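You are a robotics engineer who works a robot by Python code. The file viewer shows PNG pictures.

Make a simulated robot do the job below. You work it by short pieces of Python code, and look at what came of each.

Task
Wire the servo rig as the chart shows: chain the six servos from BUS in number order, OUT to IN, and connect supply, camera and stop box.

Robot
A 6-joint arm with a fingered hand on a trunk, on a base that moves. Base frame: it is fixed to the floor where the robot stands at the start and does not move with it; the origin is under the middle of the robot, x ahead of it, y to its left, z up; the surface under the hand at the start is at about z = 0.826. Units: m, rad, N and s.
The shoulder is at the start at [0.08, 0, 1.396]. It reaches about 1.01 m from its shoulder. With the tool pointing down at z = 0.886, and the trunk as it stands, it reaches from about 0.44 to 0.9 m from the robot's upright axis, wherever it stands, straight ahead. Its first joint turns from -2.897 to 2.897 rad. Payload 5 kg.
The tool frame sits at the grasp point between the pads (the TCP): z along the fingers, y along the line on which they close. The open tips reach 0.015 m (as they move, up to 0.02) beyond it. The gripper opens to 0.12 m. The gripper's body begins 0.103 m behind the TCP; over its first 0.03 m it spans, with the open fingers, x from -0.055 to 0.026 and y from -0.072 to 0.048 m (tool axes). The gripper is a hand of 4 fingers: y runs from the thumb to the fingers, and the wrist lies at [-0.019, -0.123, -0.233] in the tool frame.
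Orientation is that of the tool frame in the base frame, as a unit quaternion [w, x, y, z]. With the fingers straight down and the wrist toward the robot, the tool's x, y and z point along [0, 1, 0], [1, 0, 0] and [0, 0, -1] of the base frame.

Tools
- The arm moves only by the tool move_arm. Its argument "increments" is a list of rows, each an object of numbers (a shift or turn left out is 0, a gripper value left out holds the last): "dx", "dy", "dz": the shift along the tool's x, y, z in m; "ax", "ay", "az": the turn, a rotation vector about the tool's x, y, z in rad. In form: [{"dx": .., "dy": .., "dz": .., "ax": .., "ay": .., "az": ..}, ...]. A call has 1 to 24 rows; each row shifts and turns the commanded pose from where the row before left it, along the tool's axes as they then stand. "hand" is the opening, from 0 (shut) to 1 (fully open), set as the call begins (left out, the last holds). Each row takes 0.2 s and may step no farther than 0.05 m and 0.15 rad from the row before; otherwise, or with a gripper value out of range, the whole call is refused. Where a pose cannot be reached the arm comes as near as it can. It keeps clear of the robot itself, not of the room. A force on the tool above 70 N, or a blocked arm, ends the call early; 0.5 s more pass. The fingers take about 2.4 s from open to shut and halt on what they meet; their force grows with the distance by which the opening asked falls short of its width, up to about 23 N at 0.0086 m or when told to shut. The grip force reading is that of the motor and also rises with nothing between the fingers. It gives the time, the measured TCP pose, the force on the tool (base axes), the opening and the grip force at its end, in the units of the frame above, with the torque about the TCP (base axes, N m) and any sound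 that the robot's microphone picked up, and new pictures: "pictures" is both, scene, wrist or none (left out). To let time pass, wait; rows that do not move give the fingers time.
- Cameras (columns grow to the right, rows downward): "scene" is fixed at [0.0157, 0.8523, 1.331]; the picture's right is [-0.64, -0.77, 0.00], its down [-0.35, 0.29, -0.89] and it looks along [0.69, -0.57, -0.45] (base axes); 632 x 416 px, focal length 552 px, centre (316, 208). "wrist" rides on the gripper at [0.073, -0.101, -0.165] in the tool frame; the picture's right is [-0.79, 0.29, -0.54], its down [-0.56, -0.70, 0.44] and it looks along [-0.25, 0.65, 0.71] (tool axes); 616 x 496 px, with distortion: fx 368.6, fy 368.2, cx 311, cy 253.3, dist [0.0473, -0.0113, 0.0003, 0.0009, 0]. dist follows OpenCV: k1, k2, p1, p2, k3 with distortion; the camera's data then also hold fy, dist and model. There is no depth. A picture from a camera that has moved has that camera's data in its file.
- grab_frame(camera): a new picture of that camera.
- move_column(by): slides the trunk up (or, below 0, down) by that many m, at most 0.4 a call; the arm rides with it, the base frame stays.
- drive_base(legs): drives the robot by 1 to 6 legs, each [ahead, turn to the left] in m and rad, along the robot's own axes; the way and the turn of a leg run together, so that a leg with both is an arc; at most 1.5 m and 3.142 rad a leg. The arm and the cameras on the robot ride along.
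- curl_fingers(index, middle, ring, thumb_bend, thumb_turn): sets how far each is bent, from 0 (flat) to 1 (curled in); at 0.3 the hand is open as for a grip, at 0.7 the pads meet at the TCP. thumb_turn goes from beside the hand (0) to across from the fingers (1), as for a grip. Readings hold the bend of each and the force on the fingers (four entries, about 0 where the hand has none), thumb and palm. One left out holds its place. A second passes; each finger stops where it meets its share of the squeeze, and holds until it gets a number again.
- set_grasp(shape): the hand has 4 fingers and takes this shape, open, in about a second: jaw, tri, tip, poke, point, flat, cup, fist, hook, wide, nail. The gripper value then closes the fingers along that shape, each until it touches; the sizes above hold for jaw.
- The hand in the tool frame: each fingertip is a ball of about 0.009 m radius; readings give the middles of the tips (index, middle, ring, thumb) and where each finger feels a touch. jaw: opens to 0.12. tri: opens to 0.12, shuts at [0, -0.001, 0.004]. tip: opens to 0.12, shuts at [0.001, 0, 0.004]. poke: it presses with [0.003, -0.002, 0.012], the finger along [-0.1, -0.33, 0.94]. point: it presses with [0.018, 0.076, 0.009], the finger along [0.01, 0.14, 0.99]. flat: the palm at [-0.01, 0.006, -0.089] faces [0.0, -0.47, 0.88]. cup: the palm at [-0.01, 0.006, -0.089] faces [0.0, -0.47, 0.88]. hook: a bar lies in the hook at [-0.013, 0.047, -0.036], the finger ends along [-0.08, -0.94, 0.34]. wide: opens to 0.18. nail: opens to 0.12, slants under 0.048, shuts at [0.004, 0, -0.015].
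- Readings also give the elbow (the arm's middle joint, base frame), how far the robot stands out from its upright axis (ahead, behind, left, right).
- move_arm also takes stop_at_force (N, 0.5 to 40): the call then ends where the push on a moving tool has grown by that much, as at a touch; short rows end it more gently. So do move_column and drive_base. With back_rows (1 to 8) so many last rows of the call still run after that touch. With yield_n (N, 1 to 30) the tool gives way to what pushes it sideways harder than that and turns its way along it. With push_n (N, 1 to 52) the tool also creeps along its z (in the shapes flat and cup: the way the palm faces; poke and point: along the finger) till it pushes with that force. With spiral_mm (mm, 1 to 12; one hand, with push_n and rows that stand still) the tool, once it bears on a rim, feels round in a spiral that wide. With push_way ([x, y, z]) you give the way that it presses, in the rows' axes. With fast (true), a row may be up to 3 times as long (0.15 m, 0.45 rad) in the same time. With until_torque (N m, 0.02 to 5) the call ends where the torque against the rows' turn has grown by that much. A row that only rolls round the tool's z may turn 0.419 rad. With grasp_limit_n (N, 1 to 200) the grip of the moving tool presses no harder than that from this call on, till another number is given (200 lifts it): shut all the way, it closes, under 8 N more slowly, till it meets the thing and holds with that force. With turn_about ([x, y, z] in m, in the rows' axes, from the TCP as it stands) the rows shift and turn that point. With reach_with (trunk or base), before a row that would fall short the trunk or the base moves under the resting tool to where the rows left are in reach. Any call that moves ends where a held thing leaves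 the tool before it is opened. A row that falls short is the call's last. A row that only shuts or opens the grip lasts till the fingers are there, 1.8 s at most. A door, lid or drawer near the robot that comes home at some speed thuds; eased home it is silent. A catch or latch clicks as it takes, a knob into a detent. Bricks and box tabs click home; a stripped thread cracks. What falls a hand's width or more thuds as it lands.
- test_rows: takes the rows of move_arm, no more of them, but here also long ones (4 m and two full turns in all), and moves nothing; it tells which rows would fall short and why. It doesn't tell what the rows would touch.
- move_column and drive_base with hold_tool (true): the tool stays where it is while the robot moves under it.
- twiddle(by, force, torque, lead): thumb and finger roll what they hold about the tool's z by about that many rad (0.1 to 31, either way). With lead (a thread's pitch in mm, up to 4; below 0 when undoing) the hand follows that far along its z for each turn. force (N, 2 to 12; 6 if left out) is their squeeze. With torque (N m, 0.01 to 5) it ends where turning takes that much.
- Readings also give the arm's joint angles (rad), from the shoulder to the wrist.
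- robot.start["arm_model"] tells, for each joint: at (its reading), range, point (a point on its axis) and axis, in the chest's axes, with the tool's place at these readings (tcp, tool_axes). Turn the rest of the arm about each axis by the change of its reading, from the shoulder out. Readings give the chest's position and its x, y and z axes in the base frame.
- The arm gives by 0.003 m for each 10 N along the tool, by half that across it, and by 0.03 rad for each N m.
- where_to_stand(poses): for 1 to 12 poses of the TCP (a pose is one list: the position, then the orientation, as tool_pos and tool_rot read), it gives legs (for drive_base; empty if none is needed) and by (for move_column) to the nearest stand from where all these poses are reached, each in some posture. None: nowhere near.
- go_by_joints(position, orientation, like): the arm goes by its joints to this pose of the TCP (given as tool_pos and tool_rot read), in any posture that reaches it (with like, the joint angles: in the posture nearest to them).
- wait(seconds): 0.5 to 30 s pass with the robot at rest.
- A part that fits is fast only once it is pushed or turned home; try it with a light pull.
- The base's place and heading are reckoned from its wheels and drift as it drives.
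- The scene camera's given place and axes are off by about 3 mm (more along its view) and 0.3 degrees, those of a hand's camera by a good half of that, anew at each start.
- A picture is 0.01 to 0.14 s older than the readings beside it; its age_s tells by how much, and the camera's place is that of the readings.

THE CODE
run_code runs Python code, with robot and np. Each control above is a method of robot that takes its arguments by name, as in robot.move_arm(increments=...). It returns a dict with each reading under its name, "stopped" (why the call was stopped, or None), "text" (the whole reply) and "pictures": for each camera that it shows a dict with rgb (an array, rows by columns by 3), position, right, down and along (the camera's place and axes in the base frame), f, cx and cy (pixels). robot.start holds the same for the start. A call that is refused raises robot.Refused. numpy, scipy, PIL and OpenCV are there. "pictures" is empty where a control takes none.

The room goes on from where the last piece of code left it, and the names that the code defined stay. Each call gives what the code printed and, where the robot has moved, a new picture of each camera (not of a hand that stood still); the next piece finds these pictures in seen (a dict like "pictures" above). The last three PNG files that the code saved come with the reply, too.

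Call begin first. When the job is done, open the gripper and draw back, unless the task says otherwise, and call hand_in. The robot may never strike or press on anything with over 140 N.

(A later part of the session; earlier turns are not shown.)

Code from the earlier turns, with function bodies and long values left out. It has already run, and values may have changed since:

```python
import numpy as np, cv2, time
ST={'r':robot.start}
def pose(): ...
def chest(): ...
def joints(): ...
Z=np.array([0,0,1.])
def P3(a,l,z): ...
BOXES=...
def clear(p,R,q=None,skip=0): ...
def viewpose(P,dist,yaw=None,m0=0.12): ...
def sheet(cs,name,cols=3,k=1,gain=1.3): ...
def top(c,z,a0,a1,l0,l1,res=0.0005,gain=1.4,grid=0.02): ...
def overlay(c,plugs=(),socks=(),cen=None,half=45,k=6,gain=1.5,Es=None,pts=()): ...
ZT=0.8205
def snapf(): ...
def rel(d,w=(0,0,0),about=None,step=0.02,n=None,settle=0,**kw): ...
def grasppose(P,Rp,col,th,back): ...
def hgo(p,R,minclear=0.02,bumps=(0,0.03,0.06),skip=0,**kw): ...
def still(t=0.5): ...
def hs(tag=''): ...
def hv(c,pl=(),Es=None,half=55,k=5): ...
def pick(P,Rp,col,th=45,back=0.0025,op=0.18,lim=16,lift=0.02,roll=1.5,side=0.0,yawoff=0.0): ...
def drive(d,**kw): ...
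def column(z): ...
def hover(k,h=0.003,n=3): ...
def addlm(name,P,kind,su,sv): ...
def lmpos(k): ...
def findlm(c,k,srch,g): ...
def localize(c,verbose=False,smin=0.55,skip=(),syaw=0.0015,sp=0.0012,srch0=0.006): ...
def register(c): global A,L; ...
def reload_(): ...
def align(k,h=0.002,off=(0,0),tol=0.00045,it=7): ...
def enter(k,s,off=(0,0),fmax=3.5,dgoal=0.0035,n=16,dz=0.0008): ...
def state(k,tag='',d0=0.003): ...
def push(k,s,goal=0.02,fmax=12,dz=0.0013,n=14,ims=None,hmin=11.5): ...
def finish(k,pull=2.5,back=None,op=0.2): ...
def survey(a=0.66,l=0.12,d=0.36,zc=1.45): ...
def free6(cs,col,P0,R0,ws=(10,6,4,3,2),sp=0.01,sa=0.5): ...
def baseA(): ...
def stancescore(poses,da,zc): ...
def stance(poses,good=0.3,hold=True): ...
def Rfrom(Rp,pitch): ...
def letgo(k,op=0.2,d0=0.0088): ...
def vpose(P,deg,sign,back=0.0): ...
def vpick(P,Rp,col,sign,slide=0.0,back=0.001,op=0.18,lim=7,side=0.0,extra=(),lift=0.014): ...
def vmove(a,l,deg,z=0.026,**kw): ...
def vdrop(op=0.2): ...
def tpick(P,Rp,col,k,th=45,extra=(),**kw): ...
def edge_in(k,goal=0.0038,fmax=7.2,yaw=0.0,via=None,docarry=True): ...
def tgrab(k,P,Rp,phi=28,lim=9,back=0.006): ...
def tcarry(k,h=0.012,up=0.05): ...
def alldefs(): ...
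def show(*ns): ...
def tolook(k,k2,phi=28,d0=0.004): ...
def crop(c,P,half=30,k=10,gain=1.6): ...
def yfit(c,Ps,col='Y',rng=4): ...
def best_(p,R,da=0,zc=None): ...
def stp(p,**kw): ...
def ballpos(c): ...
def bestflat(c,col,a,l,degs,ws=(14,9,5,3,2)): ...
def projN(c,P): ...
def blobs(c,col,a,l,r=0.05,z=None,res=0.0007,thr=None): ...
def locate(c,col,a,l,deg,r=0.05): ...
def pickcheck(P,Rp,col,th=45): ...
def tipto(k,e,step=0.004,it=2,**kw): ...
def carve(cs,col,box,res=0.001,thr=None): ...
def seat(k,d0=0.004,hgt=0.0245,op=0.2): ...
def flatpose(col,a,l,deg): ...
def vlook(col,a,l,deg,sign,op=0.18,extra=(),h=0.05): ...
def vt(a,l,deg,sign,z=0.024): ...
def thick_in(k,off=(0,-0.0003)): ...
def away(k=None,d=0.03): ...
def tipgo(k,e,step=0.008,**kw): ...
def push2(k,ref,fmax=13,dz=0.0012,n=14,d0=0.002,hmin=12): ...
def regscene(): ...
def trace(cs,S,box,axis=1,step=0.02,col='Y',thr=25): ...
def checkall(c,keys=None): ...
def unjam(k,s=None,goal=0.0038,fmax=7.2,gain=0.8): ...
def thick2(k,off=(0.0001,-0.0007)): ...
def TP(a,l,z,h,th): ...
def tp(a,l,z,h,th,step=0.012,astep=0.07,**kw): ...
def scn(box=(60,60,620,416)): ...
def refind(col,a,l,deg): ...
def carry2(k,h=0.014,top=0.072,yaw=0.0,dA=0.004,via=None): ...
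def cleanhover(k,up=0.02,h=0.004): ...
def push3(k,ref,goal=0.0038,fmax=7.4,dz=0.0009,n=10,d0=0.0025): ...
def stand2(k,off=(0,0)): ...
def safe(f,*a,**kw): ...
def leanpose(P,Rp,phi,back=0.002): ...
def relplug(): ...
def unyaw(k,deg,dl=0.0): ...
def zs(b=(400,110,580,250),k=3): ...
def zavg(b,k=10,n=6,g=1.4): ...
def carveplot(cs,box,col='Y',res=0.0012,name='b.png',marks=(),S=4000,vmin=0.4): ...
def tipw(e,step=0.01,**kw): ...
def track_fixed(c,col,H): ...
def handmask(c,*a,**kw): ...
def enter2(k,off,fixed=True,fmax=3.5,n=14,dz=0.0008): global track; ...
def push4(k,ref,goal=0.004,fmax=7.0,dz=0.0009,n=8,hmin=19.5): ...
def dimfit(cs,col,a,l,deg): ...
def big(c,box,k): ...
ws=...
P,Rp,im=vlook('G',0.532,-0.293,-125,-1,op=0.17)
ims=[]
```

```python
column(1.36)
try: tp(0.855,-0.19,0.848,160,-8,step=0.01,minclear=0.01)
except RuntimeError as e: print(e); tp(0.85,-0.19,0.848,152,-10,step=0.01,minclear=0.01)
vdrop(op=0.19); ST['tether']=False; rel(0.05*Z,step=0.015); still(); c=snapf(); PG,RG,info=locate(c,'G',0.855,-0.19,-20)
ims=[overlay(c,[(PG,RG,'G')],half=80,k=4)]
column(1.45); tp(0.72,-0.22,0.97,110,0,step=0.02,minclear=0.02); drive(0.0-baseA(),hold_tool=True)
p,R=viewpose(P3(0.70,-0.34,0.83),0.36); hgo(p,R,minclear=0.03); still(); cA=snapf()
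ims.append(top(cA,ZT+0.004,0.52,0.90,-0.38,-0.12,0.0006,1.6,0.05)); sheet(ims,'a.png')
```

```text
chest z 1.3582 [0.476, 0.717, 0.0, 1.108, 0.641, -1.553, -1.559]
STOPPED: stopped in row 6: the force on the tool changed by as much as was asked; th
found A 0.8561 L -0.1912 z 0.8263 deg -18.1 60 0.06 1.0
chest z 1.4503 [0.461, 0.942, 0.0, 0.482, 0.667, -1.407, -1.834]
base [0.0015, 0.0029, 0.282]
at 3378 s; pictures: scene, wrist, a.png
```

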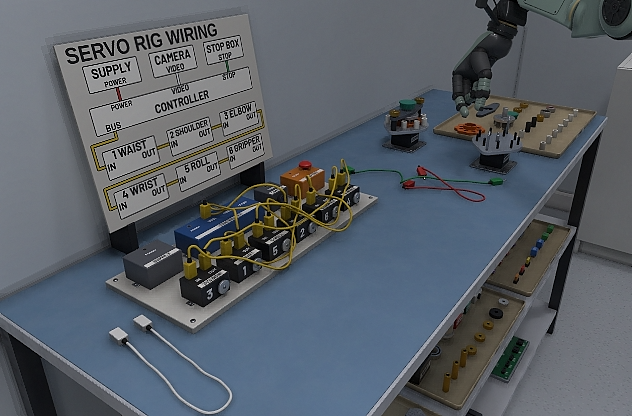

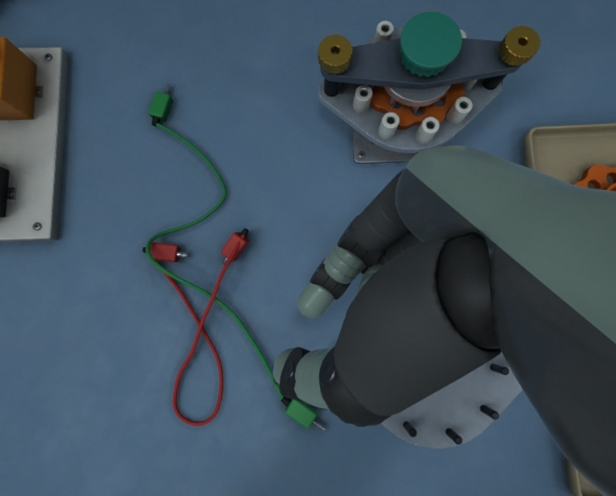

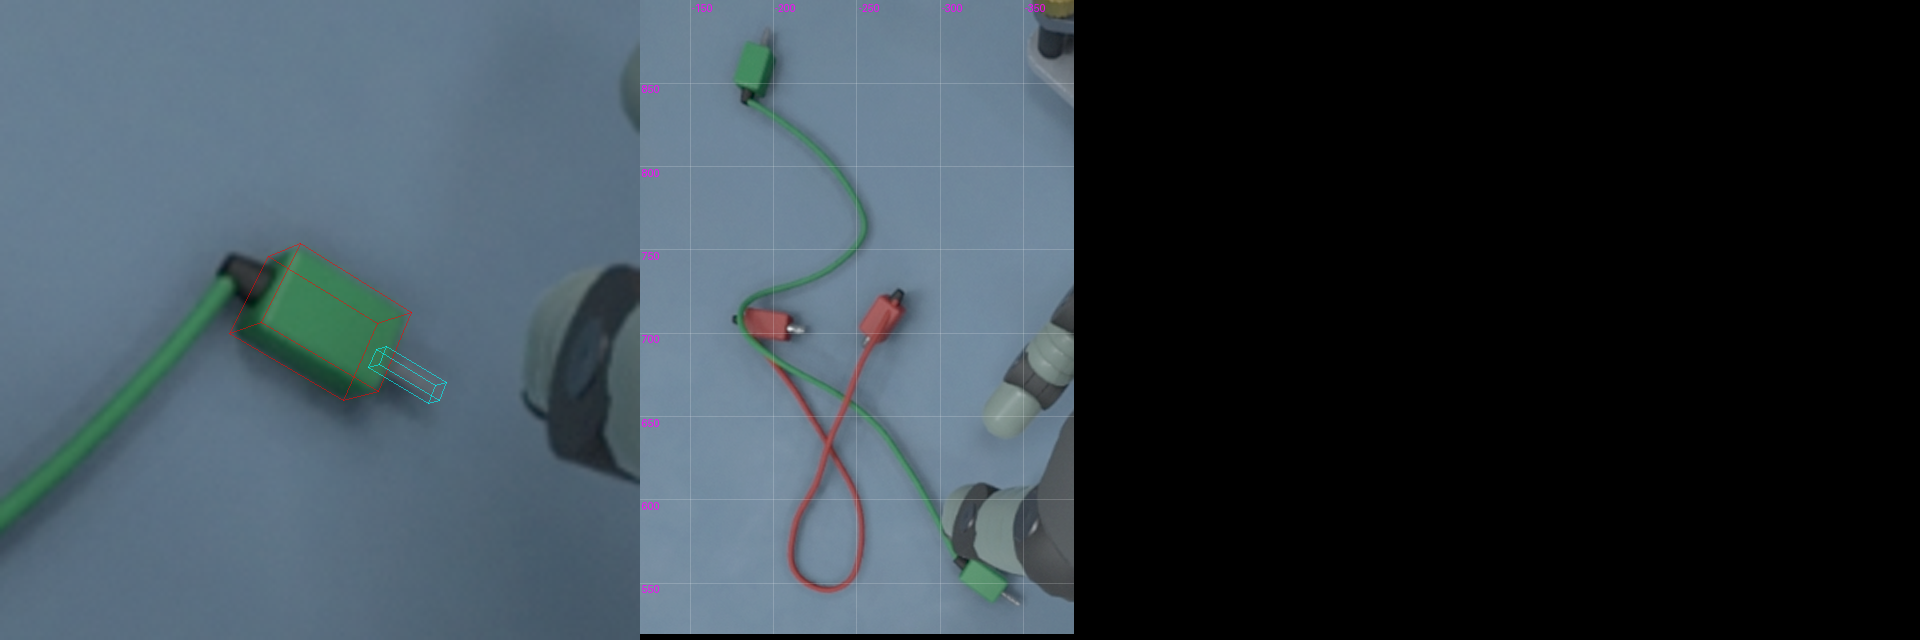

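```python
tp(0.74,-0.21,0.96,50,0,step=0.02,minclear=0.02); drive(0.11-baseA(),hold_tool=True); column(1.38)
P,Rp,im=vlook('G',0.856,-0.191,-18,1,op=0.17)
ims=vpick(P,Rp,'G',1,op=0.17); ST['tether']=True
ims=[]
for w in [(0.85,-0.2,0.90,0,10),(0.82,-0.215,1.0,15,20)]:
    tp(*w,step=0.012,minclear=0.015)
still(); ims.append(zavg((340,90,490,220),4,2)); sheet(ims,'a.png')
```

```text
base [0.1022, 0.0317, 0.281]
chest z 1.3809 [0.326, 0.365, 0.0, 1.89, -0.222, -1.642, 0.295]
stance: now -0.01 -> -0.01  drive 0.000 chest 1.38
Traceback (most recent call last):
  File "code289", line 2, in <module>
    P,Rp,im=vlook('G',0.856,-0.191,-18,1,op=0.17)
            ~~~~~^^^^^^^^^^^^^^^^^^^^^^^^^^^^^^^^
RuntimeError: no stance
at 3385 s; pictures: scene, wrist
```

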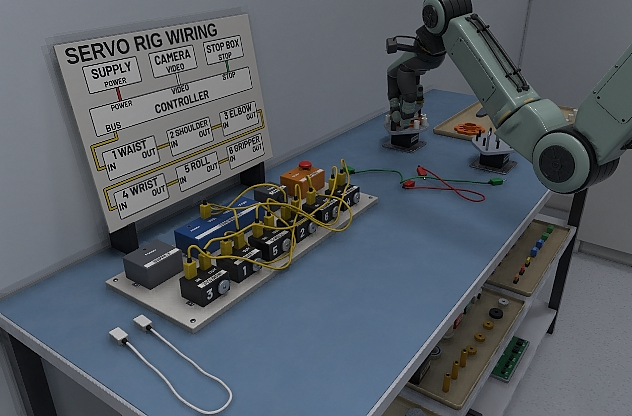

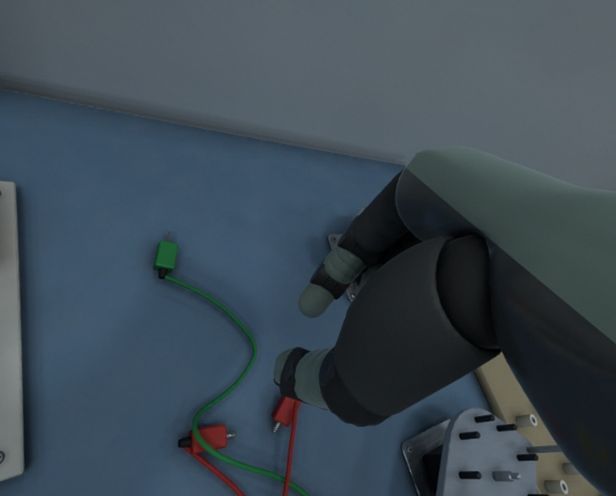

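```python
c=snapf(); P,Rp,info=locate(c,'G',0.856,-0.191,-18)
for th in (20,30): g,R,n=grasppose(P,Rp,'G',np.radians(th),0.002); print(th,stancescore([(g,R),(g-0.045*n+0.075*Z,R)],0,chest()[0][2]),clear(g,R,None,2),stancescore([TP(0.90,-0.18,0.83,10,th)],0,chest()[0][2]))
ims=pick(P,Rp,'G',th=25,back=0.002); ST['tether']=True
for w in [(0.85,-0.2,0.90,-5,25),(0.82,-0.215,1.0,15,28)]:
    tp(*w,step=0.012,minclear=0.015)
still(); ims.append(zavg((340,90,490,220),4,2)); sheet(ims,'a.png')
```

```text
found A 0.8565 L -0.1890 z 0.8263 deg -18.3 48 0.19 1.0
20 0.283523564565513 (0.034264704458560516, (5, 10)) 0.8333560198954049
30 0.40482666610619855 (0.026870885431492637, (0, 2)) 0.6891420379779838
pre A 0.8571 L -0.1892 z 0.8265 deg -17.9 69 0.05 1.0
STOPPED: stopped in row 9: the force on the tool changed by as much as was asked; th
press z 0.8349 F [0.1 0.4 2.7] ff [3.1, 0.0, 0.0, 0.0] w 0.0184 tips [0.0019, 0.0191, 0.0059] [0.0002, -0.0213, 0.0043] ['touch: [[-0.0047, 0.0212, 0.0152], -, -, -]']
held z 0.8587 F [ 0.3  0.4 -0.4] ff [3.8, 0.0, 0.0, 3.6] w 0.0084 tips [0.0025, 0.0155, 0.0063] [0.0003, -0.0162, 0.0041] ['touch: [[0.0017, 0.0073, 0.006], -, -, [0.0006, -0.0086, 0.0049]]']
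in hand: centre [ 0.5 -0.2 10.3] pitch 24.5 w [ 0.004 -0.999 -0.039] pinch at(n,w,t) [-1.5 -0.   5.3] n=32 med 0.06 inl 1.00
at 3408 s; pictures: scene, wrist, a.png
```

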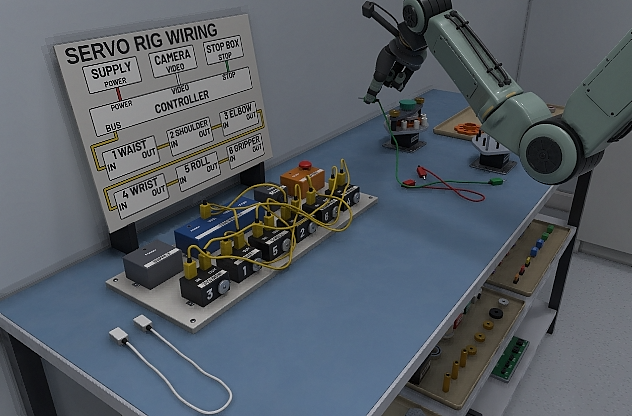

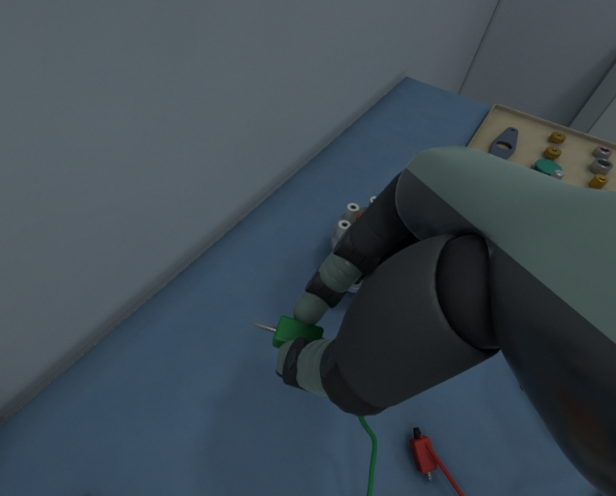

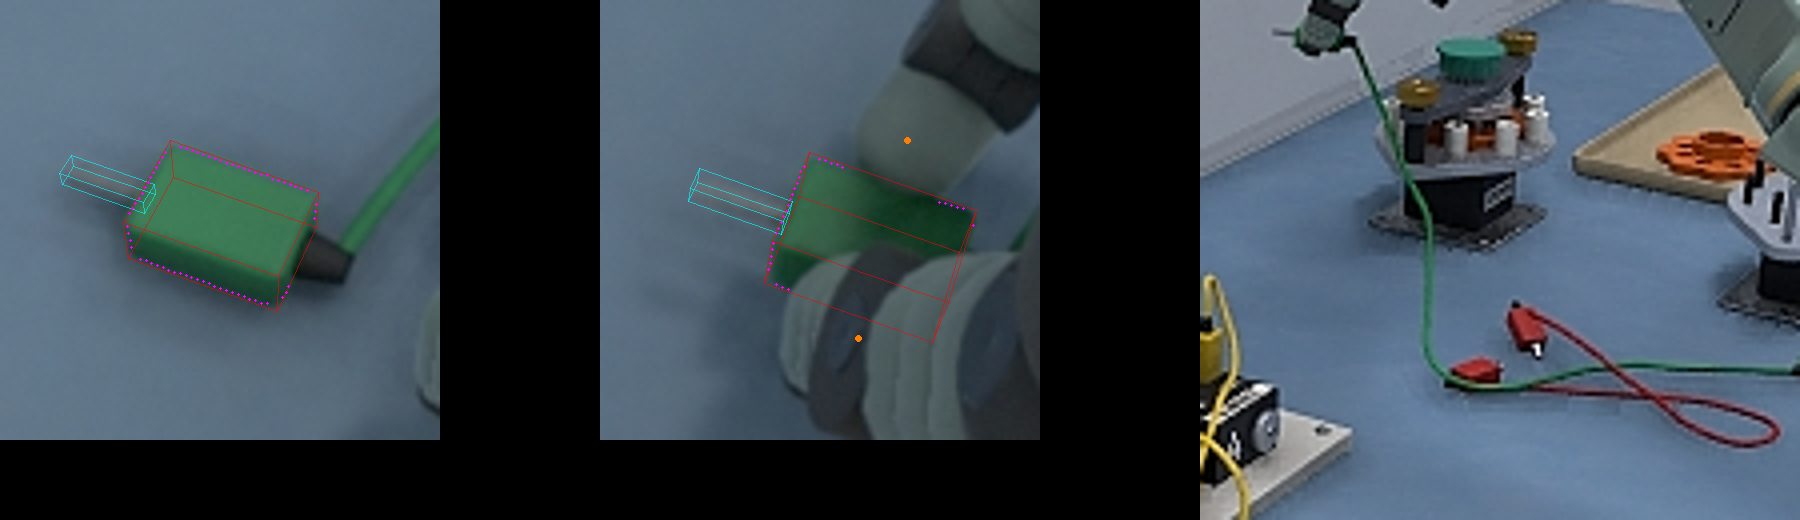

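```python
ims=[]
for w in [(0.79,-0.245,1.075,15,30),(0.86,-0.235,1.02,15,28),(0.905,-0.215,0.94,15,26),(0.925,-0.20,0.87,15,25)]:
    tp(*w,step=0.01,minclear=0.015); still(); ims.append(zavg((330,90,490,220),4,2))
hs('back'); sheet(ims,'a.png')
```

```text
back z 0.8732 F [-0.1  0.2 -0.2] ff [4.3, 0.0, 0.0, 4.3] w 0.009 tips [0.0015, 0.0149, 0.0049] [-0.0004, -0.0156, 0.0036] ['touch: [[0.0015, 0.0067, 0.0061], -, -, [-0.0001, -0.0079, 0.0054]]']
at 3421 s; pictures: scene, wrist, a.png
```

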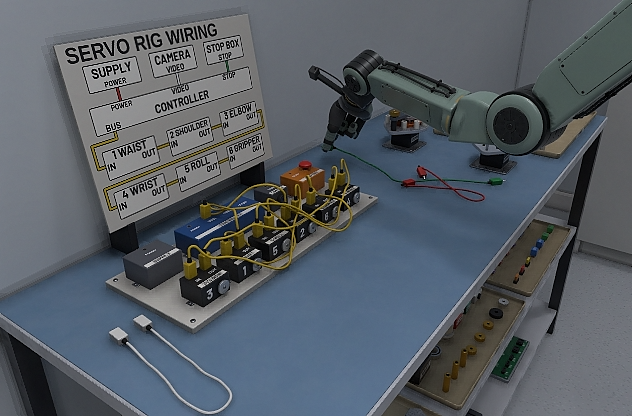

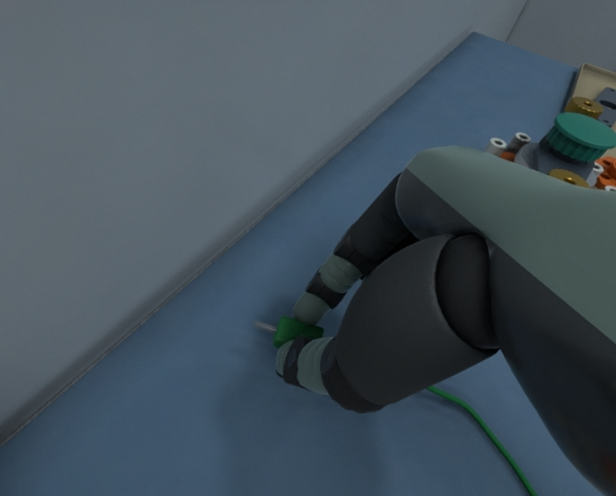

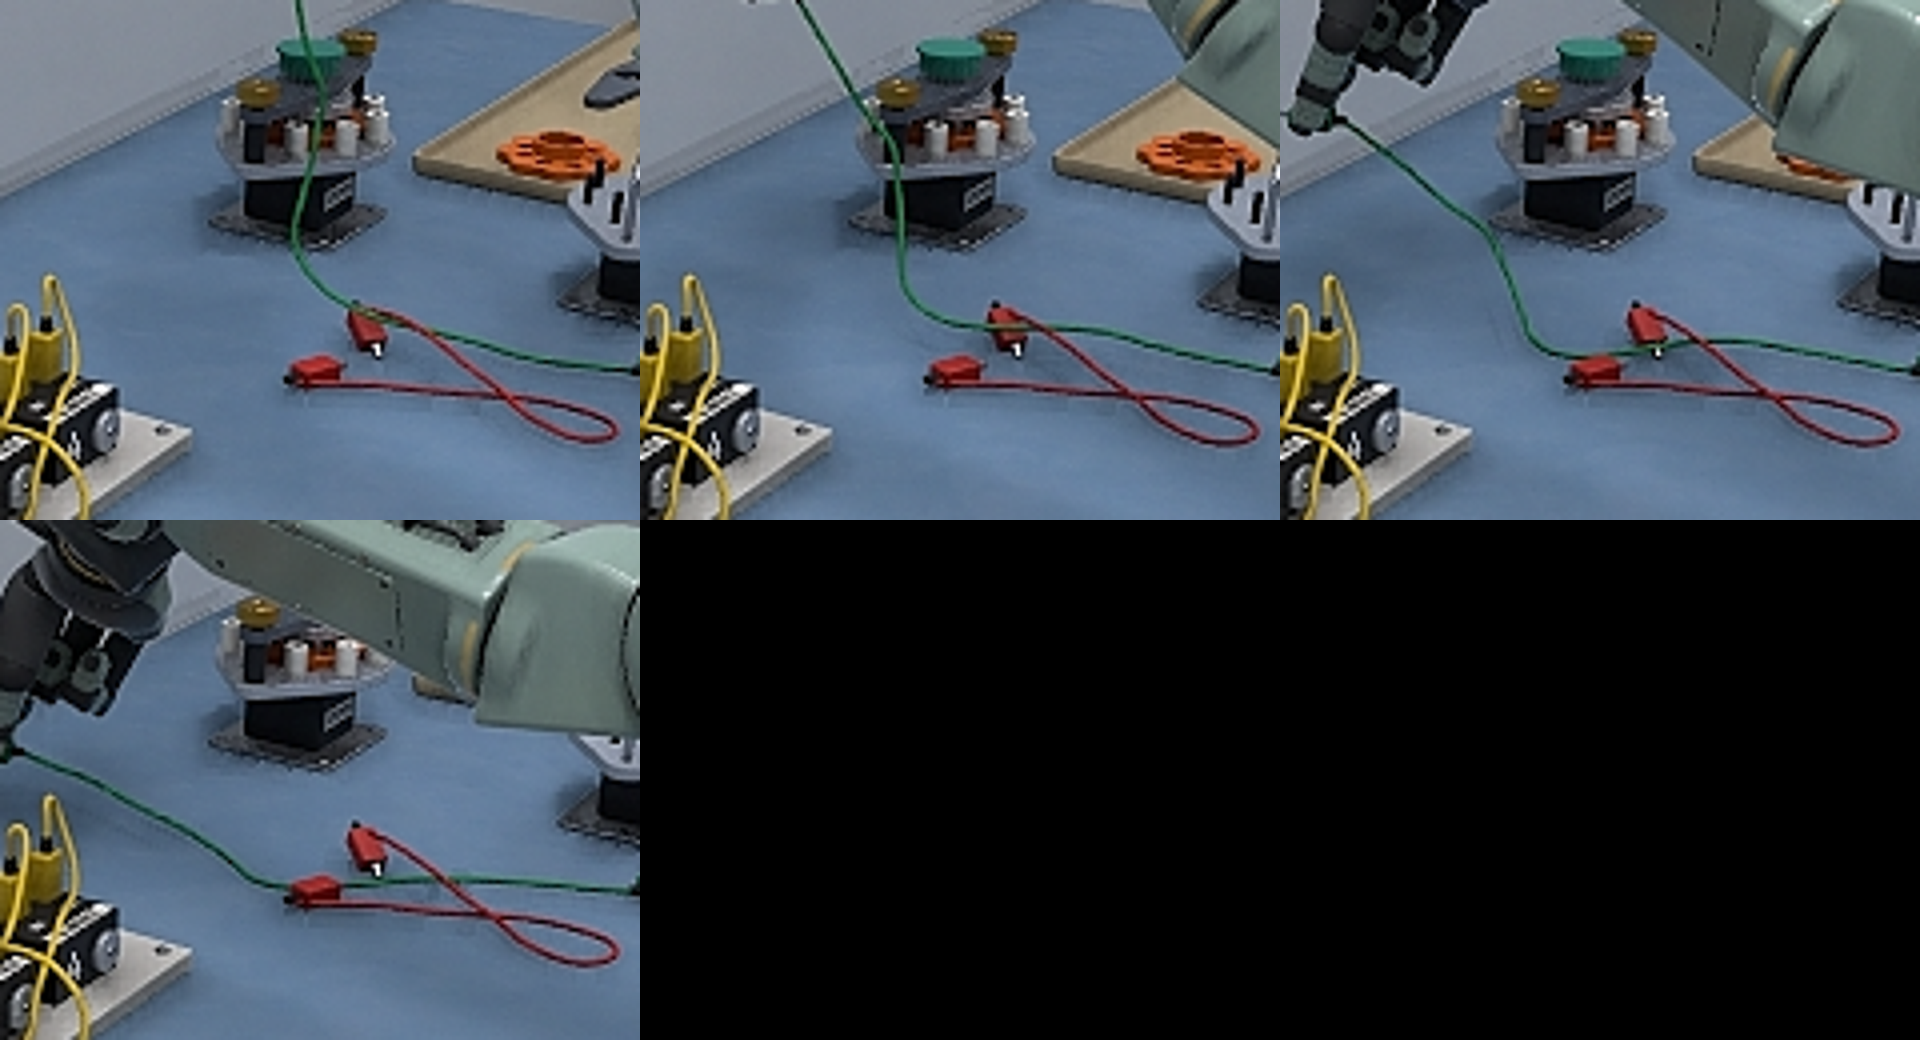

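```python
tp(0.925,-0.20,0.845,15,25,step=0.008,minclear=0.005)
vdrop(op=0.19); ST['tether']=False; rel(P3(-0.04,0,0.03),step=0.015); still(); c=snapf(); PG,RG,info=locate(c,'G',0.925,-0.2,15)
tp(0.76,-0.23,0.97,60,0,step=0.02,minclear=0.02); column(1.45); drive(0.0-baseA(),hold_tool=True)
p,R=viewpose(P3(0.70,-0.34,0.83),0.36); hgo(p,R,minclear=0.03); still(); cA=snapf()
top(cA,ZT+0.004,0.52,0.96,-0.38,-0.12,0.0004,1.6,0.05).save('a.png')
```

```text
STOPPED: stopped in row 6: the force on the tool changed by as much as was asked; th
found A 0.9259 L -0.2000 z 0.8264 deg 16.4 59 0.04 1.0
chest z 1.45 [0.396, 0.347, 0.0, 1.723, -0.08, -1.435, 0.12]
base [0.0059, -0.003, 0.285]
at 3440 s; pictures: scene, wrist, a.png
```

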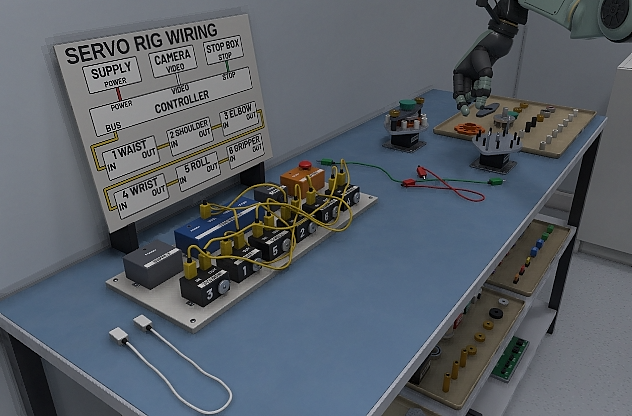

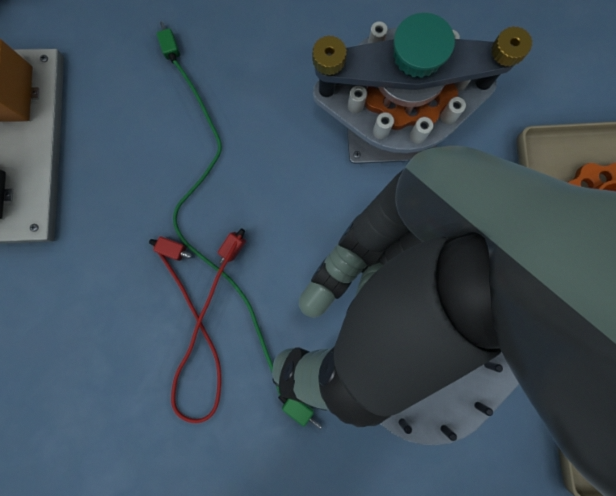

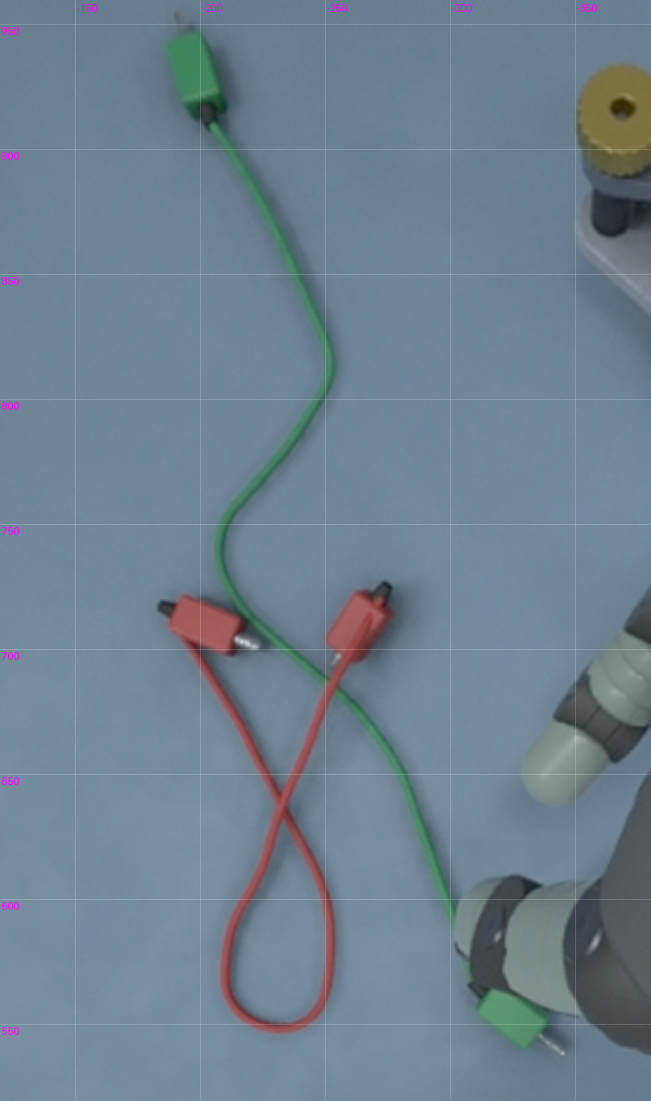

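```python
tp(0.72,-0.27,0.95,120,0,step=0.02,minclear=0.02)
P,Rp,im=vlook('R',0.709,-0.268,140,1,op=0.18)
ims=vpick(P,Rp,'R',1,op=0.18); ST['tether']=True; sheet([im]+ims,'a.png')
```

```text
stance: now -0.02 -> 0.37  drive 0.045 chest 1.45
base [0.0469, 0.0139, 0.283]
found A 0.7107 L -0.2631 z 0.8269 deg 150.0 67 0.29 0.79
stance: now -0.01 -> 0.36  drive 0.000 chest 1.38
out of reach, approached as far as the arm can: row 1
chest z 1.4506 [0.639, 1.018, 0.0, 0.208, 0.681, -1.257, -1.733]
Traceback (most recent call last):
  File "code293", line 3, in <module>
    ims=vpick(P,Rp,'R',1,op=0.18); ST['tether']=True; sheet([im]+ims,'a.png')
RuntimeError: no path (np.float64(-0.003983255646535344), (0.036601348877817554, (7, 6)), 0, 2, array([ 0.6286,  1.0613,  0.    ,  0.1554,  0.6736, -1.2906, -1.7996]))
at 3451 s; pictures: scene, wrist
```

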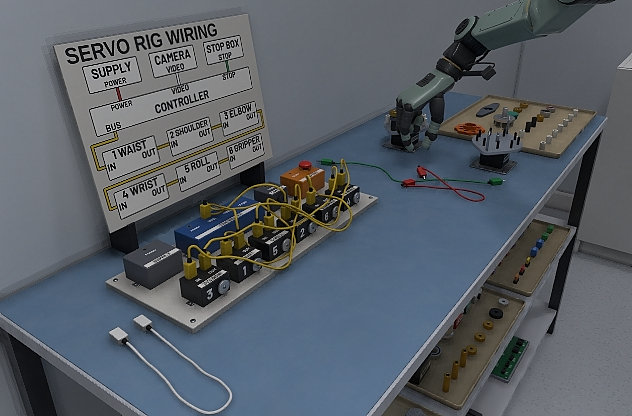

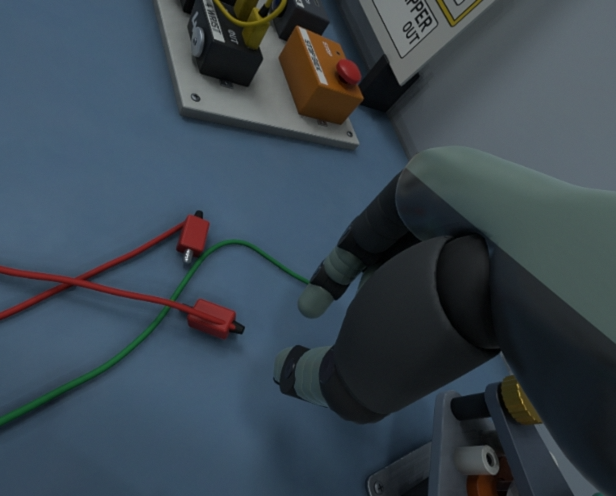

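```python
rel(P3(-0.03,0.01,0.04),step=0.015); print(np.round(joints(),2)); column(1.38); drive(0.07-baseA(),hold_tool=True)
P,Rp,im=vlook('R',0.7107,-0.2635,150,1,op=0.18)
ims=vpick(P,Rp,'R',1,op=0.18); ST['tether']=True; sheet([im]+ims,'a.png')
```

```text
[ 0.66  0.74  0.    0.9   0.64 -1.6  -1.49]
chest z 1.3817 [0.656, 0.747, 0.0, 1.079, 0.654, -1.747, -1.377]
base [0.064, 0.019, 0.283]
found A 0.7094 L -0.2626 z 0.8269 deg 150.9 70 0.31 0.87
pre A 0.7087 L -0.2631 z 0.8269 deg 151.9 72 0.31 0.89
STOPPED: stopped in row 7: the force on the tool changed by as much as was asked; th
press z 0.8348 F [0.3 0.1 1. ] ff [0.1, 0.0, 0.0, 0.5] w 0.0225 tips [0.0023, 0.0194, 0.0055] [-0.0008, -0.0213, 0.0044] ['touch: [-, -, -, [0.0033, -0.0248, 0.0153]]']
held z 0.8489 F [-0.2  0.1  0. ] ff [5.7, 0.1, 0.1, 5.5] w 0.0127 tips [0.002, 0.0158, 0.0046] [0.0, -0.0151, 0.0027] ['touch: [[0.0019, 0.0091, 0.0052], -, -, [-0.0011, -0.006, 0.0041]]']
at 3468 s; pictures: scene, wrist, a.png
```

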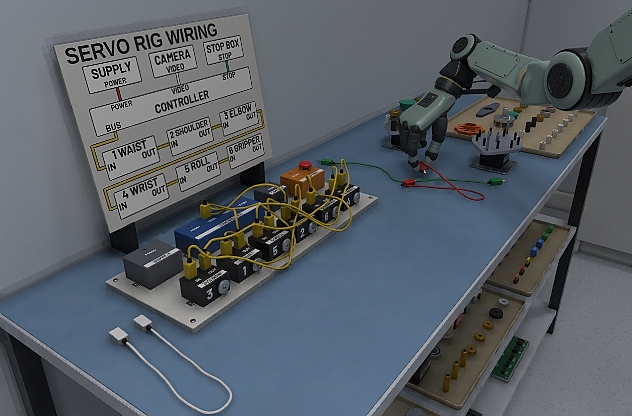

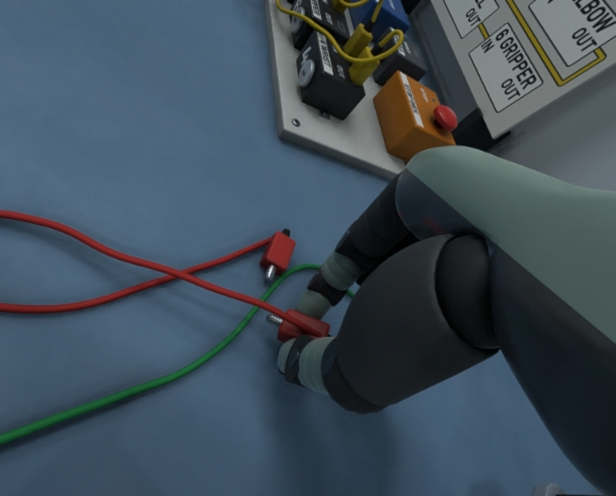

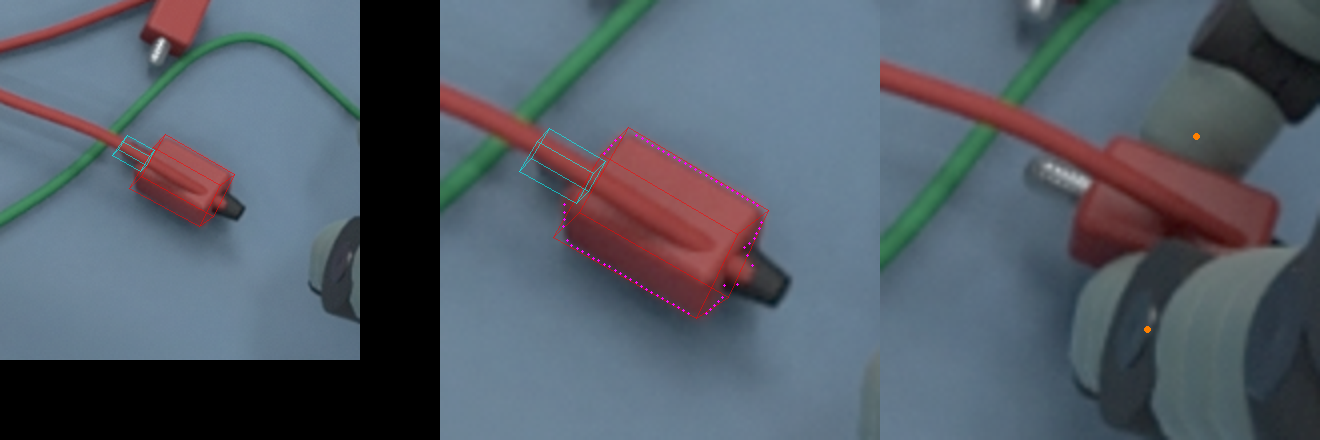

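```python
ims=[]
tp(0.69,-0.25,0.92,145,-5); tp(0.66,-0.215,1.02,140,-15); column(1.44); drive(0.0-baseA(),hold_tool=True); ims.append(zavg((370,110,520,230),4,2))
for w in [(0.67,-0.17,1.15,150,-35),(0.70,-0.16,1.25,165,-50),(0.70,-0.14,1.32,170,-55)]:
    tp(*w); still(); ims.append(zavg((370,110,520,230),4,2))
hs('up'); sheet(ims,'a.png')
```

```text
chest z 1.4382 [0.623, 0.4, 0.0, 1.82, 0.649, -1.841, -1.278]
base [0.004, 0.0021, 0.286]
up z 1.3249 F [ 0.2  0.  -0.5] ff [6.2, 0.0, 0.1, 6.2] w 0.0115 tips [0.0022, 0.0157, 0.0055] [-0.0004, -0.0156, 0.0043] ['touch: [[0.0025, 0.0087, 0.0055], -, -, [-0.0003, -0.0071, 0.0046]]']
at 3486 s; pictures: scene, wrist, a.png
```

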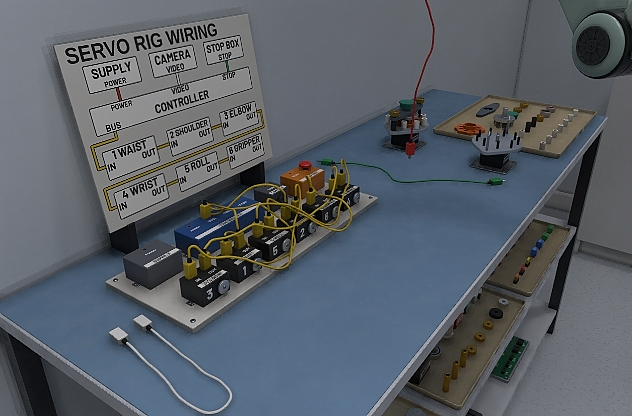

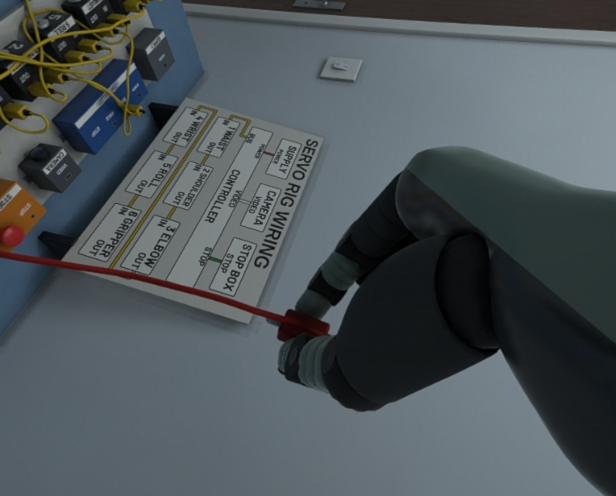

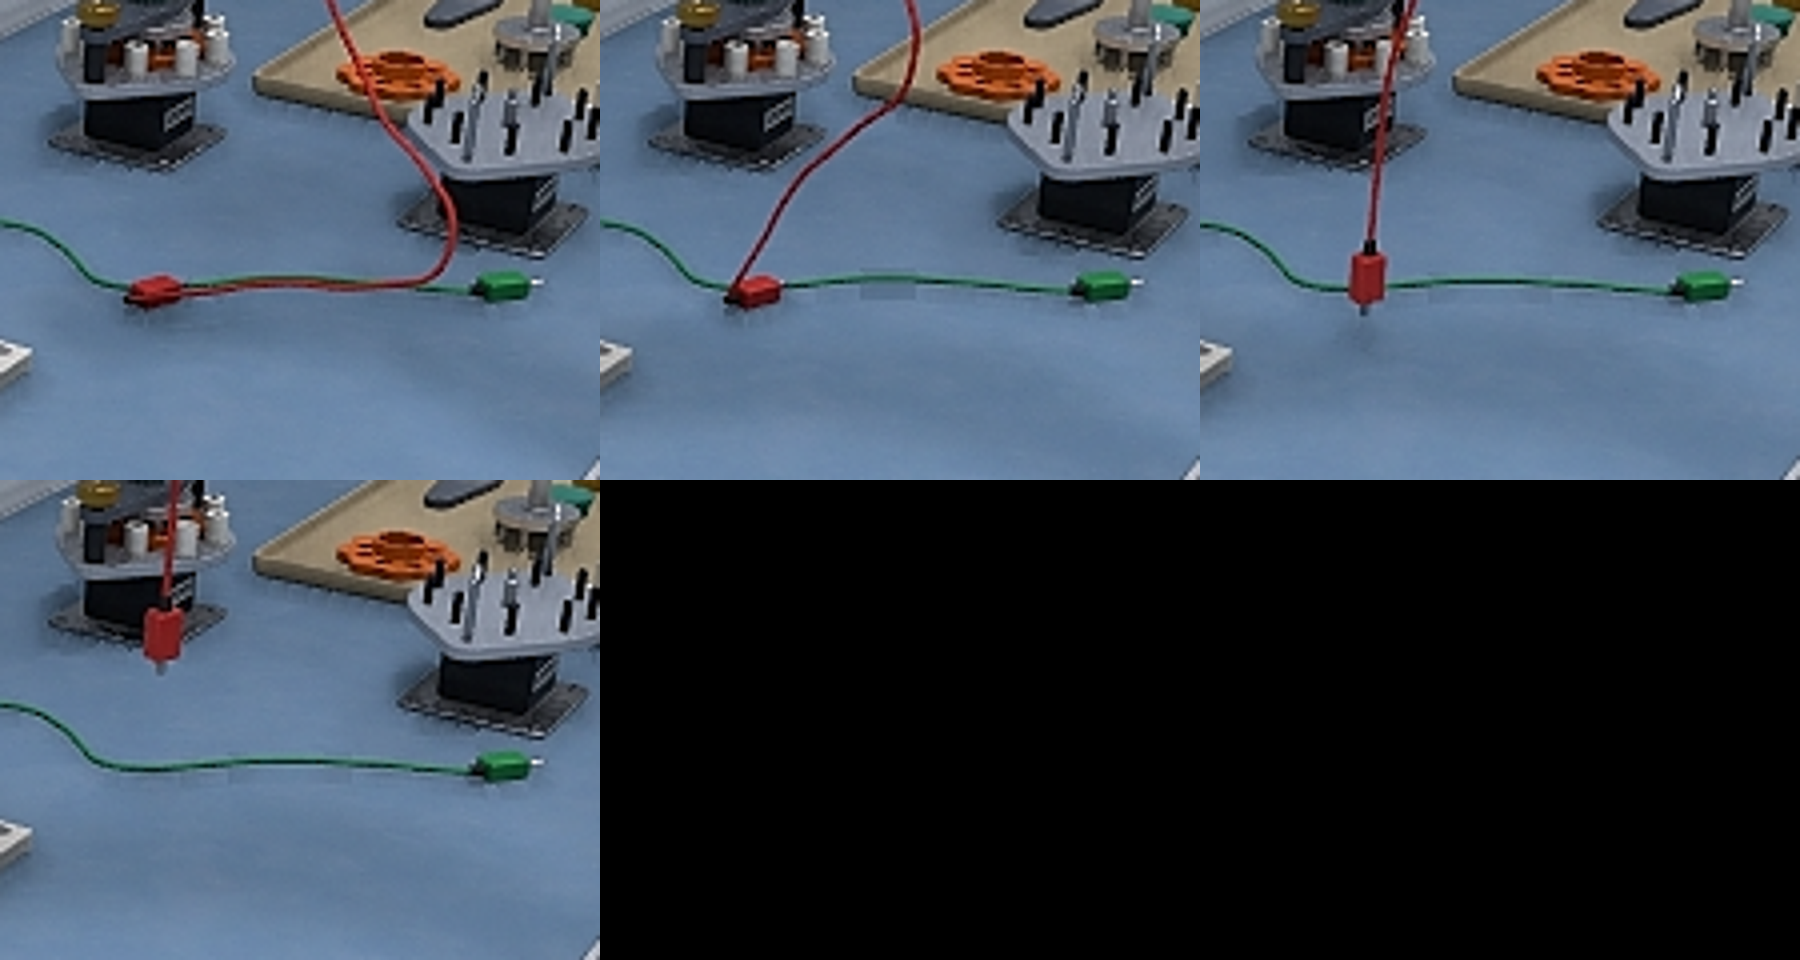

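```python
ims=[]
tp(0.655,0.05,1.30,170,-58,step=0.015); tp(0.655,0.38,1.28,170,-58,step=0.015); still(2.0); ims.append(scn())
for w in [(0.655,0.38,1.235,170,-58),(0.635,0.335,1.19,165,-55),(0.60,0.25,1.10,150,-45),(0.58,0.16,1.0,130,-30),(0.57,0.08,0.91,110,-15),(0.575,0.015,0.85,95,0)]:
    tp(*w,step=0.012)
ims.append(scn()); hs('low'); sheet(ims,'a.png')
```

```text
low z 0.8550 F [ 0.1 -0.3 -0. ] ff [6.2, 0.0, 0.0, 6.2] w 0.012 tips [0.0028, 0.015, 0.0048] [0.0004, -0.0158, 0.0027] ['touch: [[0.0018, 0.0083, 0.0057], -, -, [-0.0001, -0.0082, 0.0042]]']
at 3514 s; pictures: scene, wrist, a.png
```

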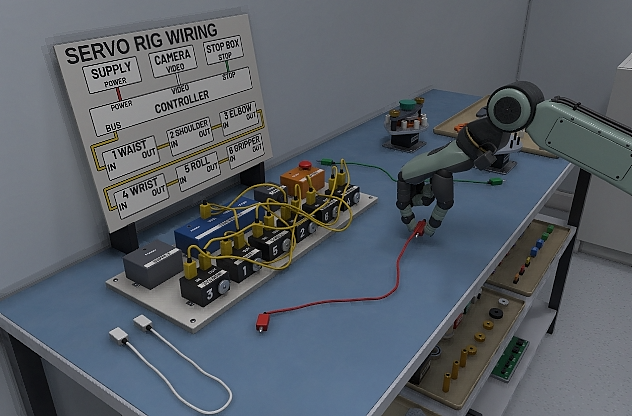

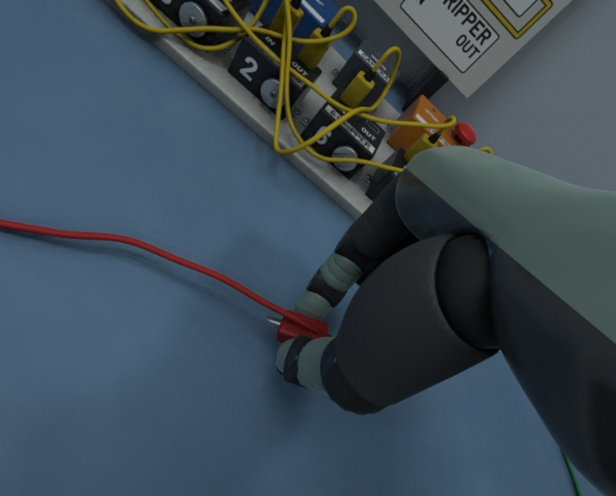

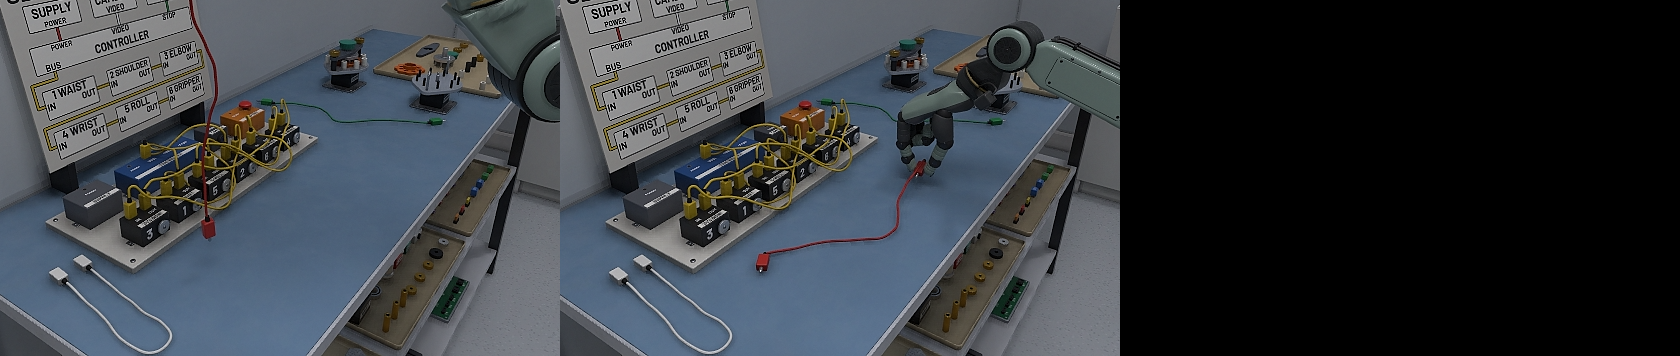

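```python
ims=[]
for w in [(0.585,0.02,0.847,50,0),(0.60,0.025,0.845,10,0),(0.612,0.025,0.843,-25,5)]:
    try: tp(*w,step=0.008,astep=0.06)
    except RuntimeError as e: print(e); break
    ims.append(hv(snapf(),half=80,k=3))
vdrop(op=0.2); ST['tether']=False; rel(P3(-0.03,0.01,0.02)); still(); c=snapf(); ims.append(crop(c,P3(0.612,0.025,0.826),80,3,1.5)); sheet(ims,'a.png')
```

```text
STOPPED: stopped in row 7: the force on the tool changed by as much as was asked; th
out of reach, approached as far as the arm can: row 3 (row 3: joint 5 at its end (1 is at the shoulder); short by 0.005 m and 0.0 rad)
out of reach, approached as far as the arm can: row 1 (row 1: joint 5 at its end (1 is at the shoulder); short by 0.018 m and 0.0 rad)
at 3530 s; pictures: scene, wrist, a.png
```

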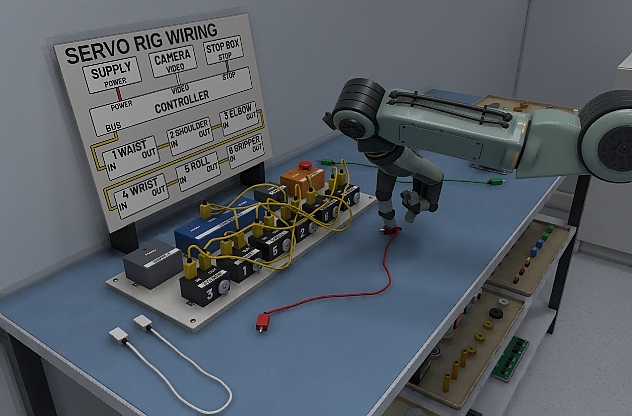

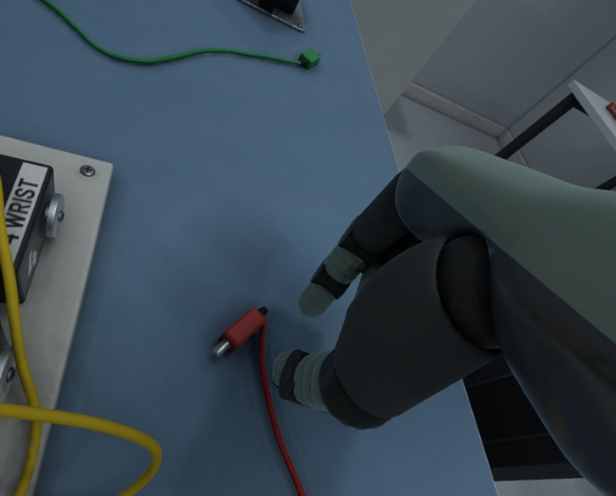

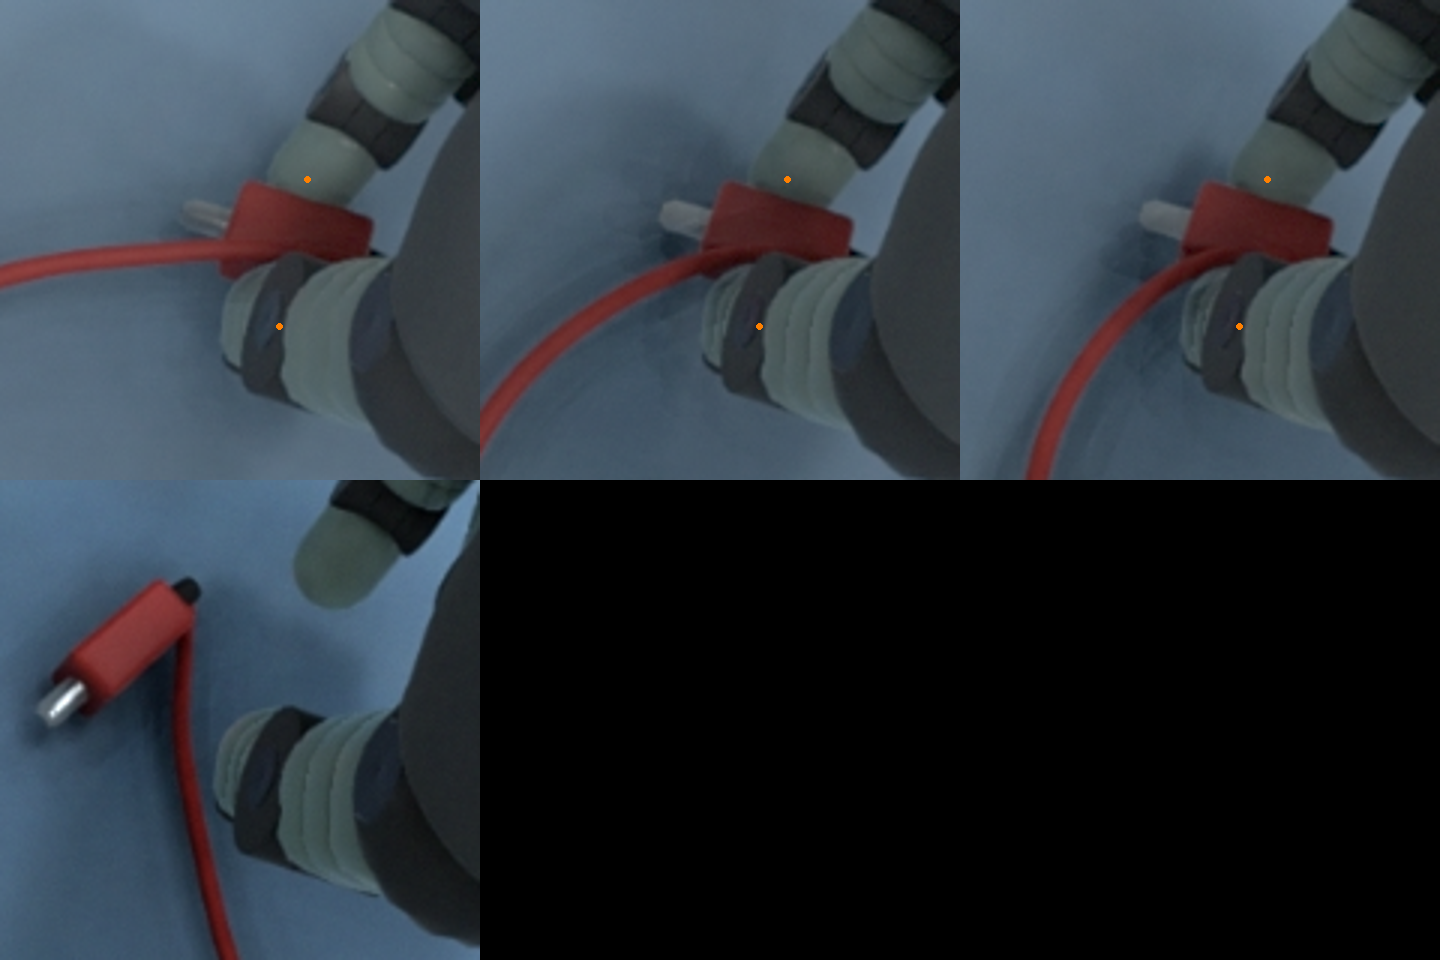

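```python
p0,R0=pose(); rel(0.01*Z,Z*0.5,n=5); tp(0.58,0.03,0.93,70,0,step=0.02,astep=0.1,minclear=0.01); still(); c=snapf()
top(c,ZT+0.003,0.50,0.72,-0.02,0.42,0.0004,1.6,0.02).save('a.png')
```

```text
at 3535 s; pictures: scene, wrist, a.png
```

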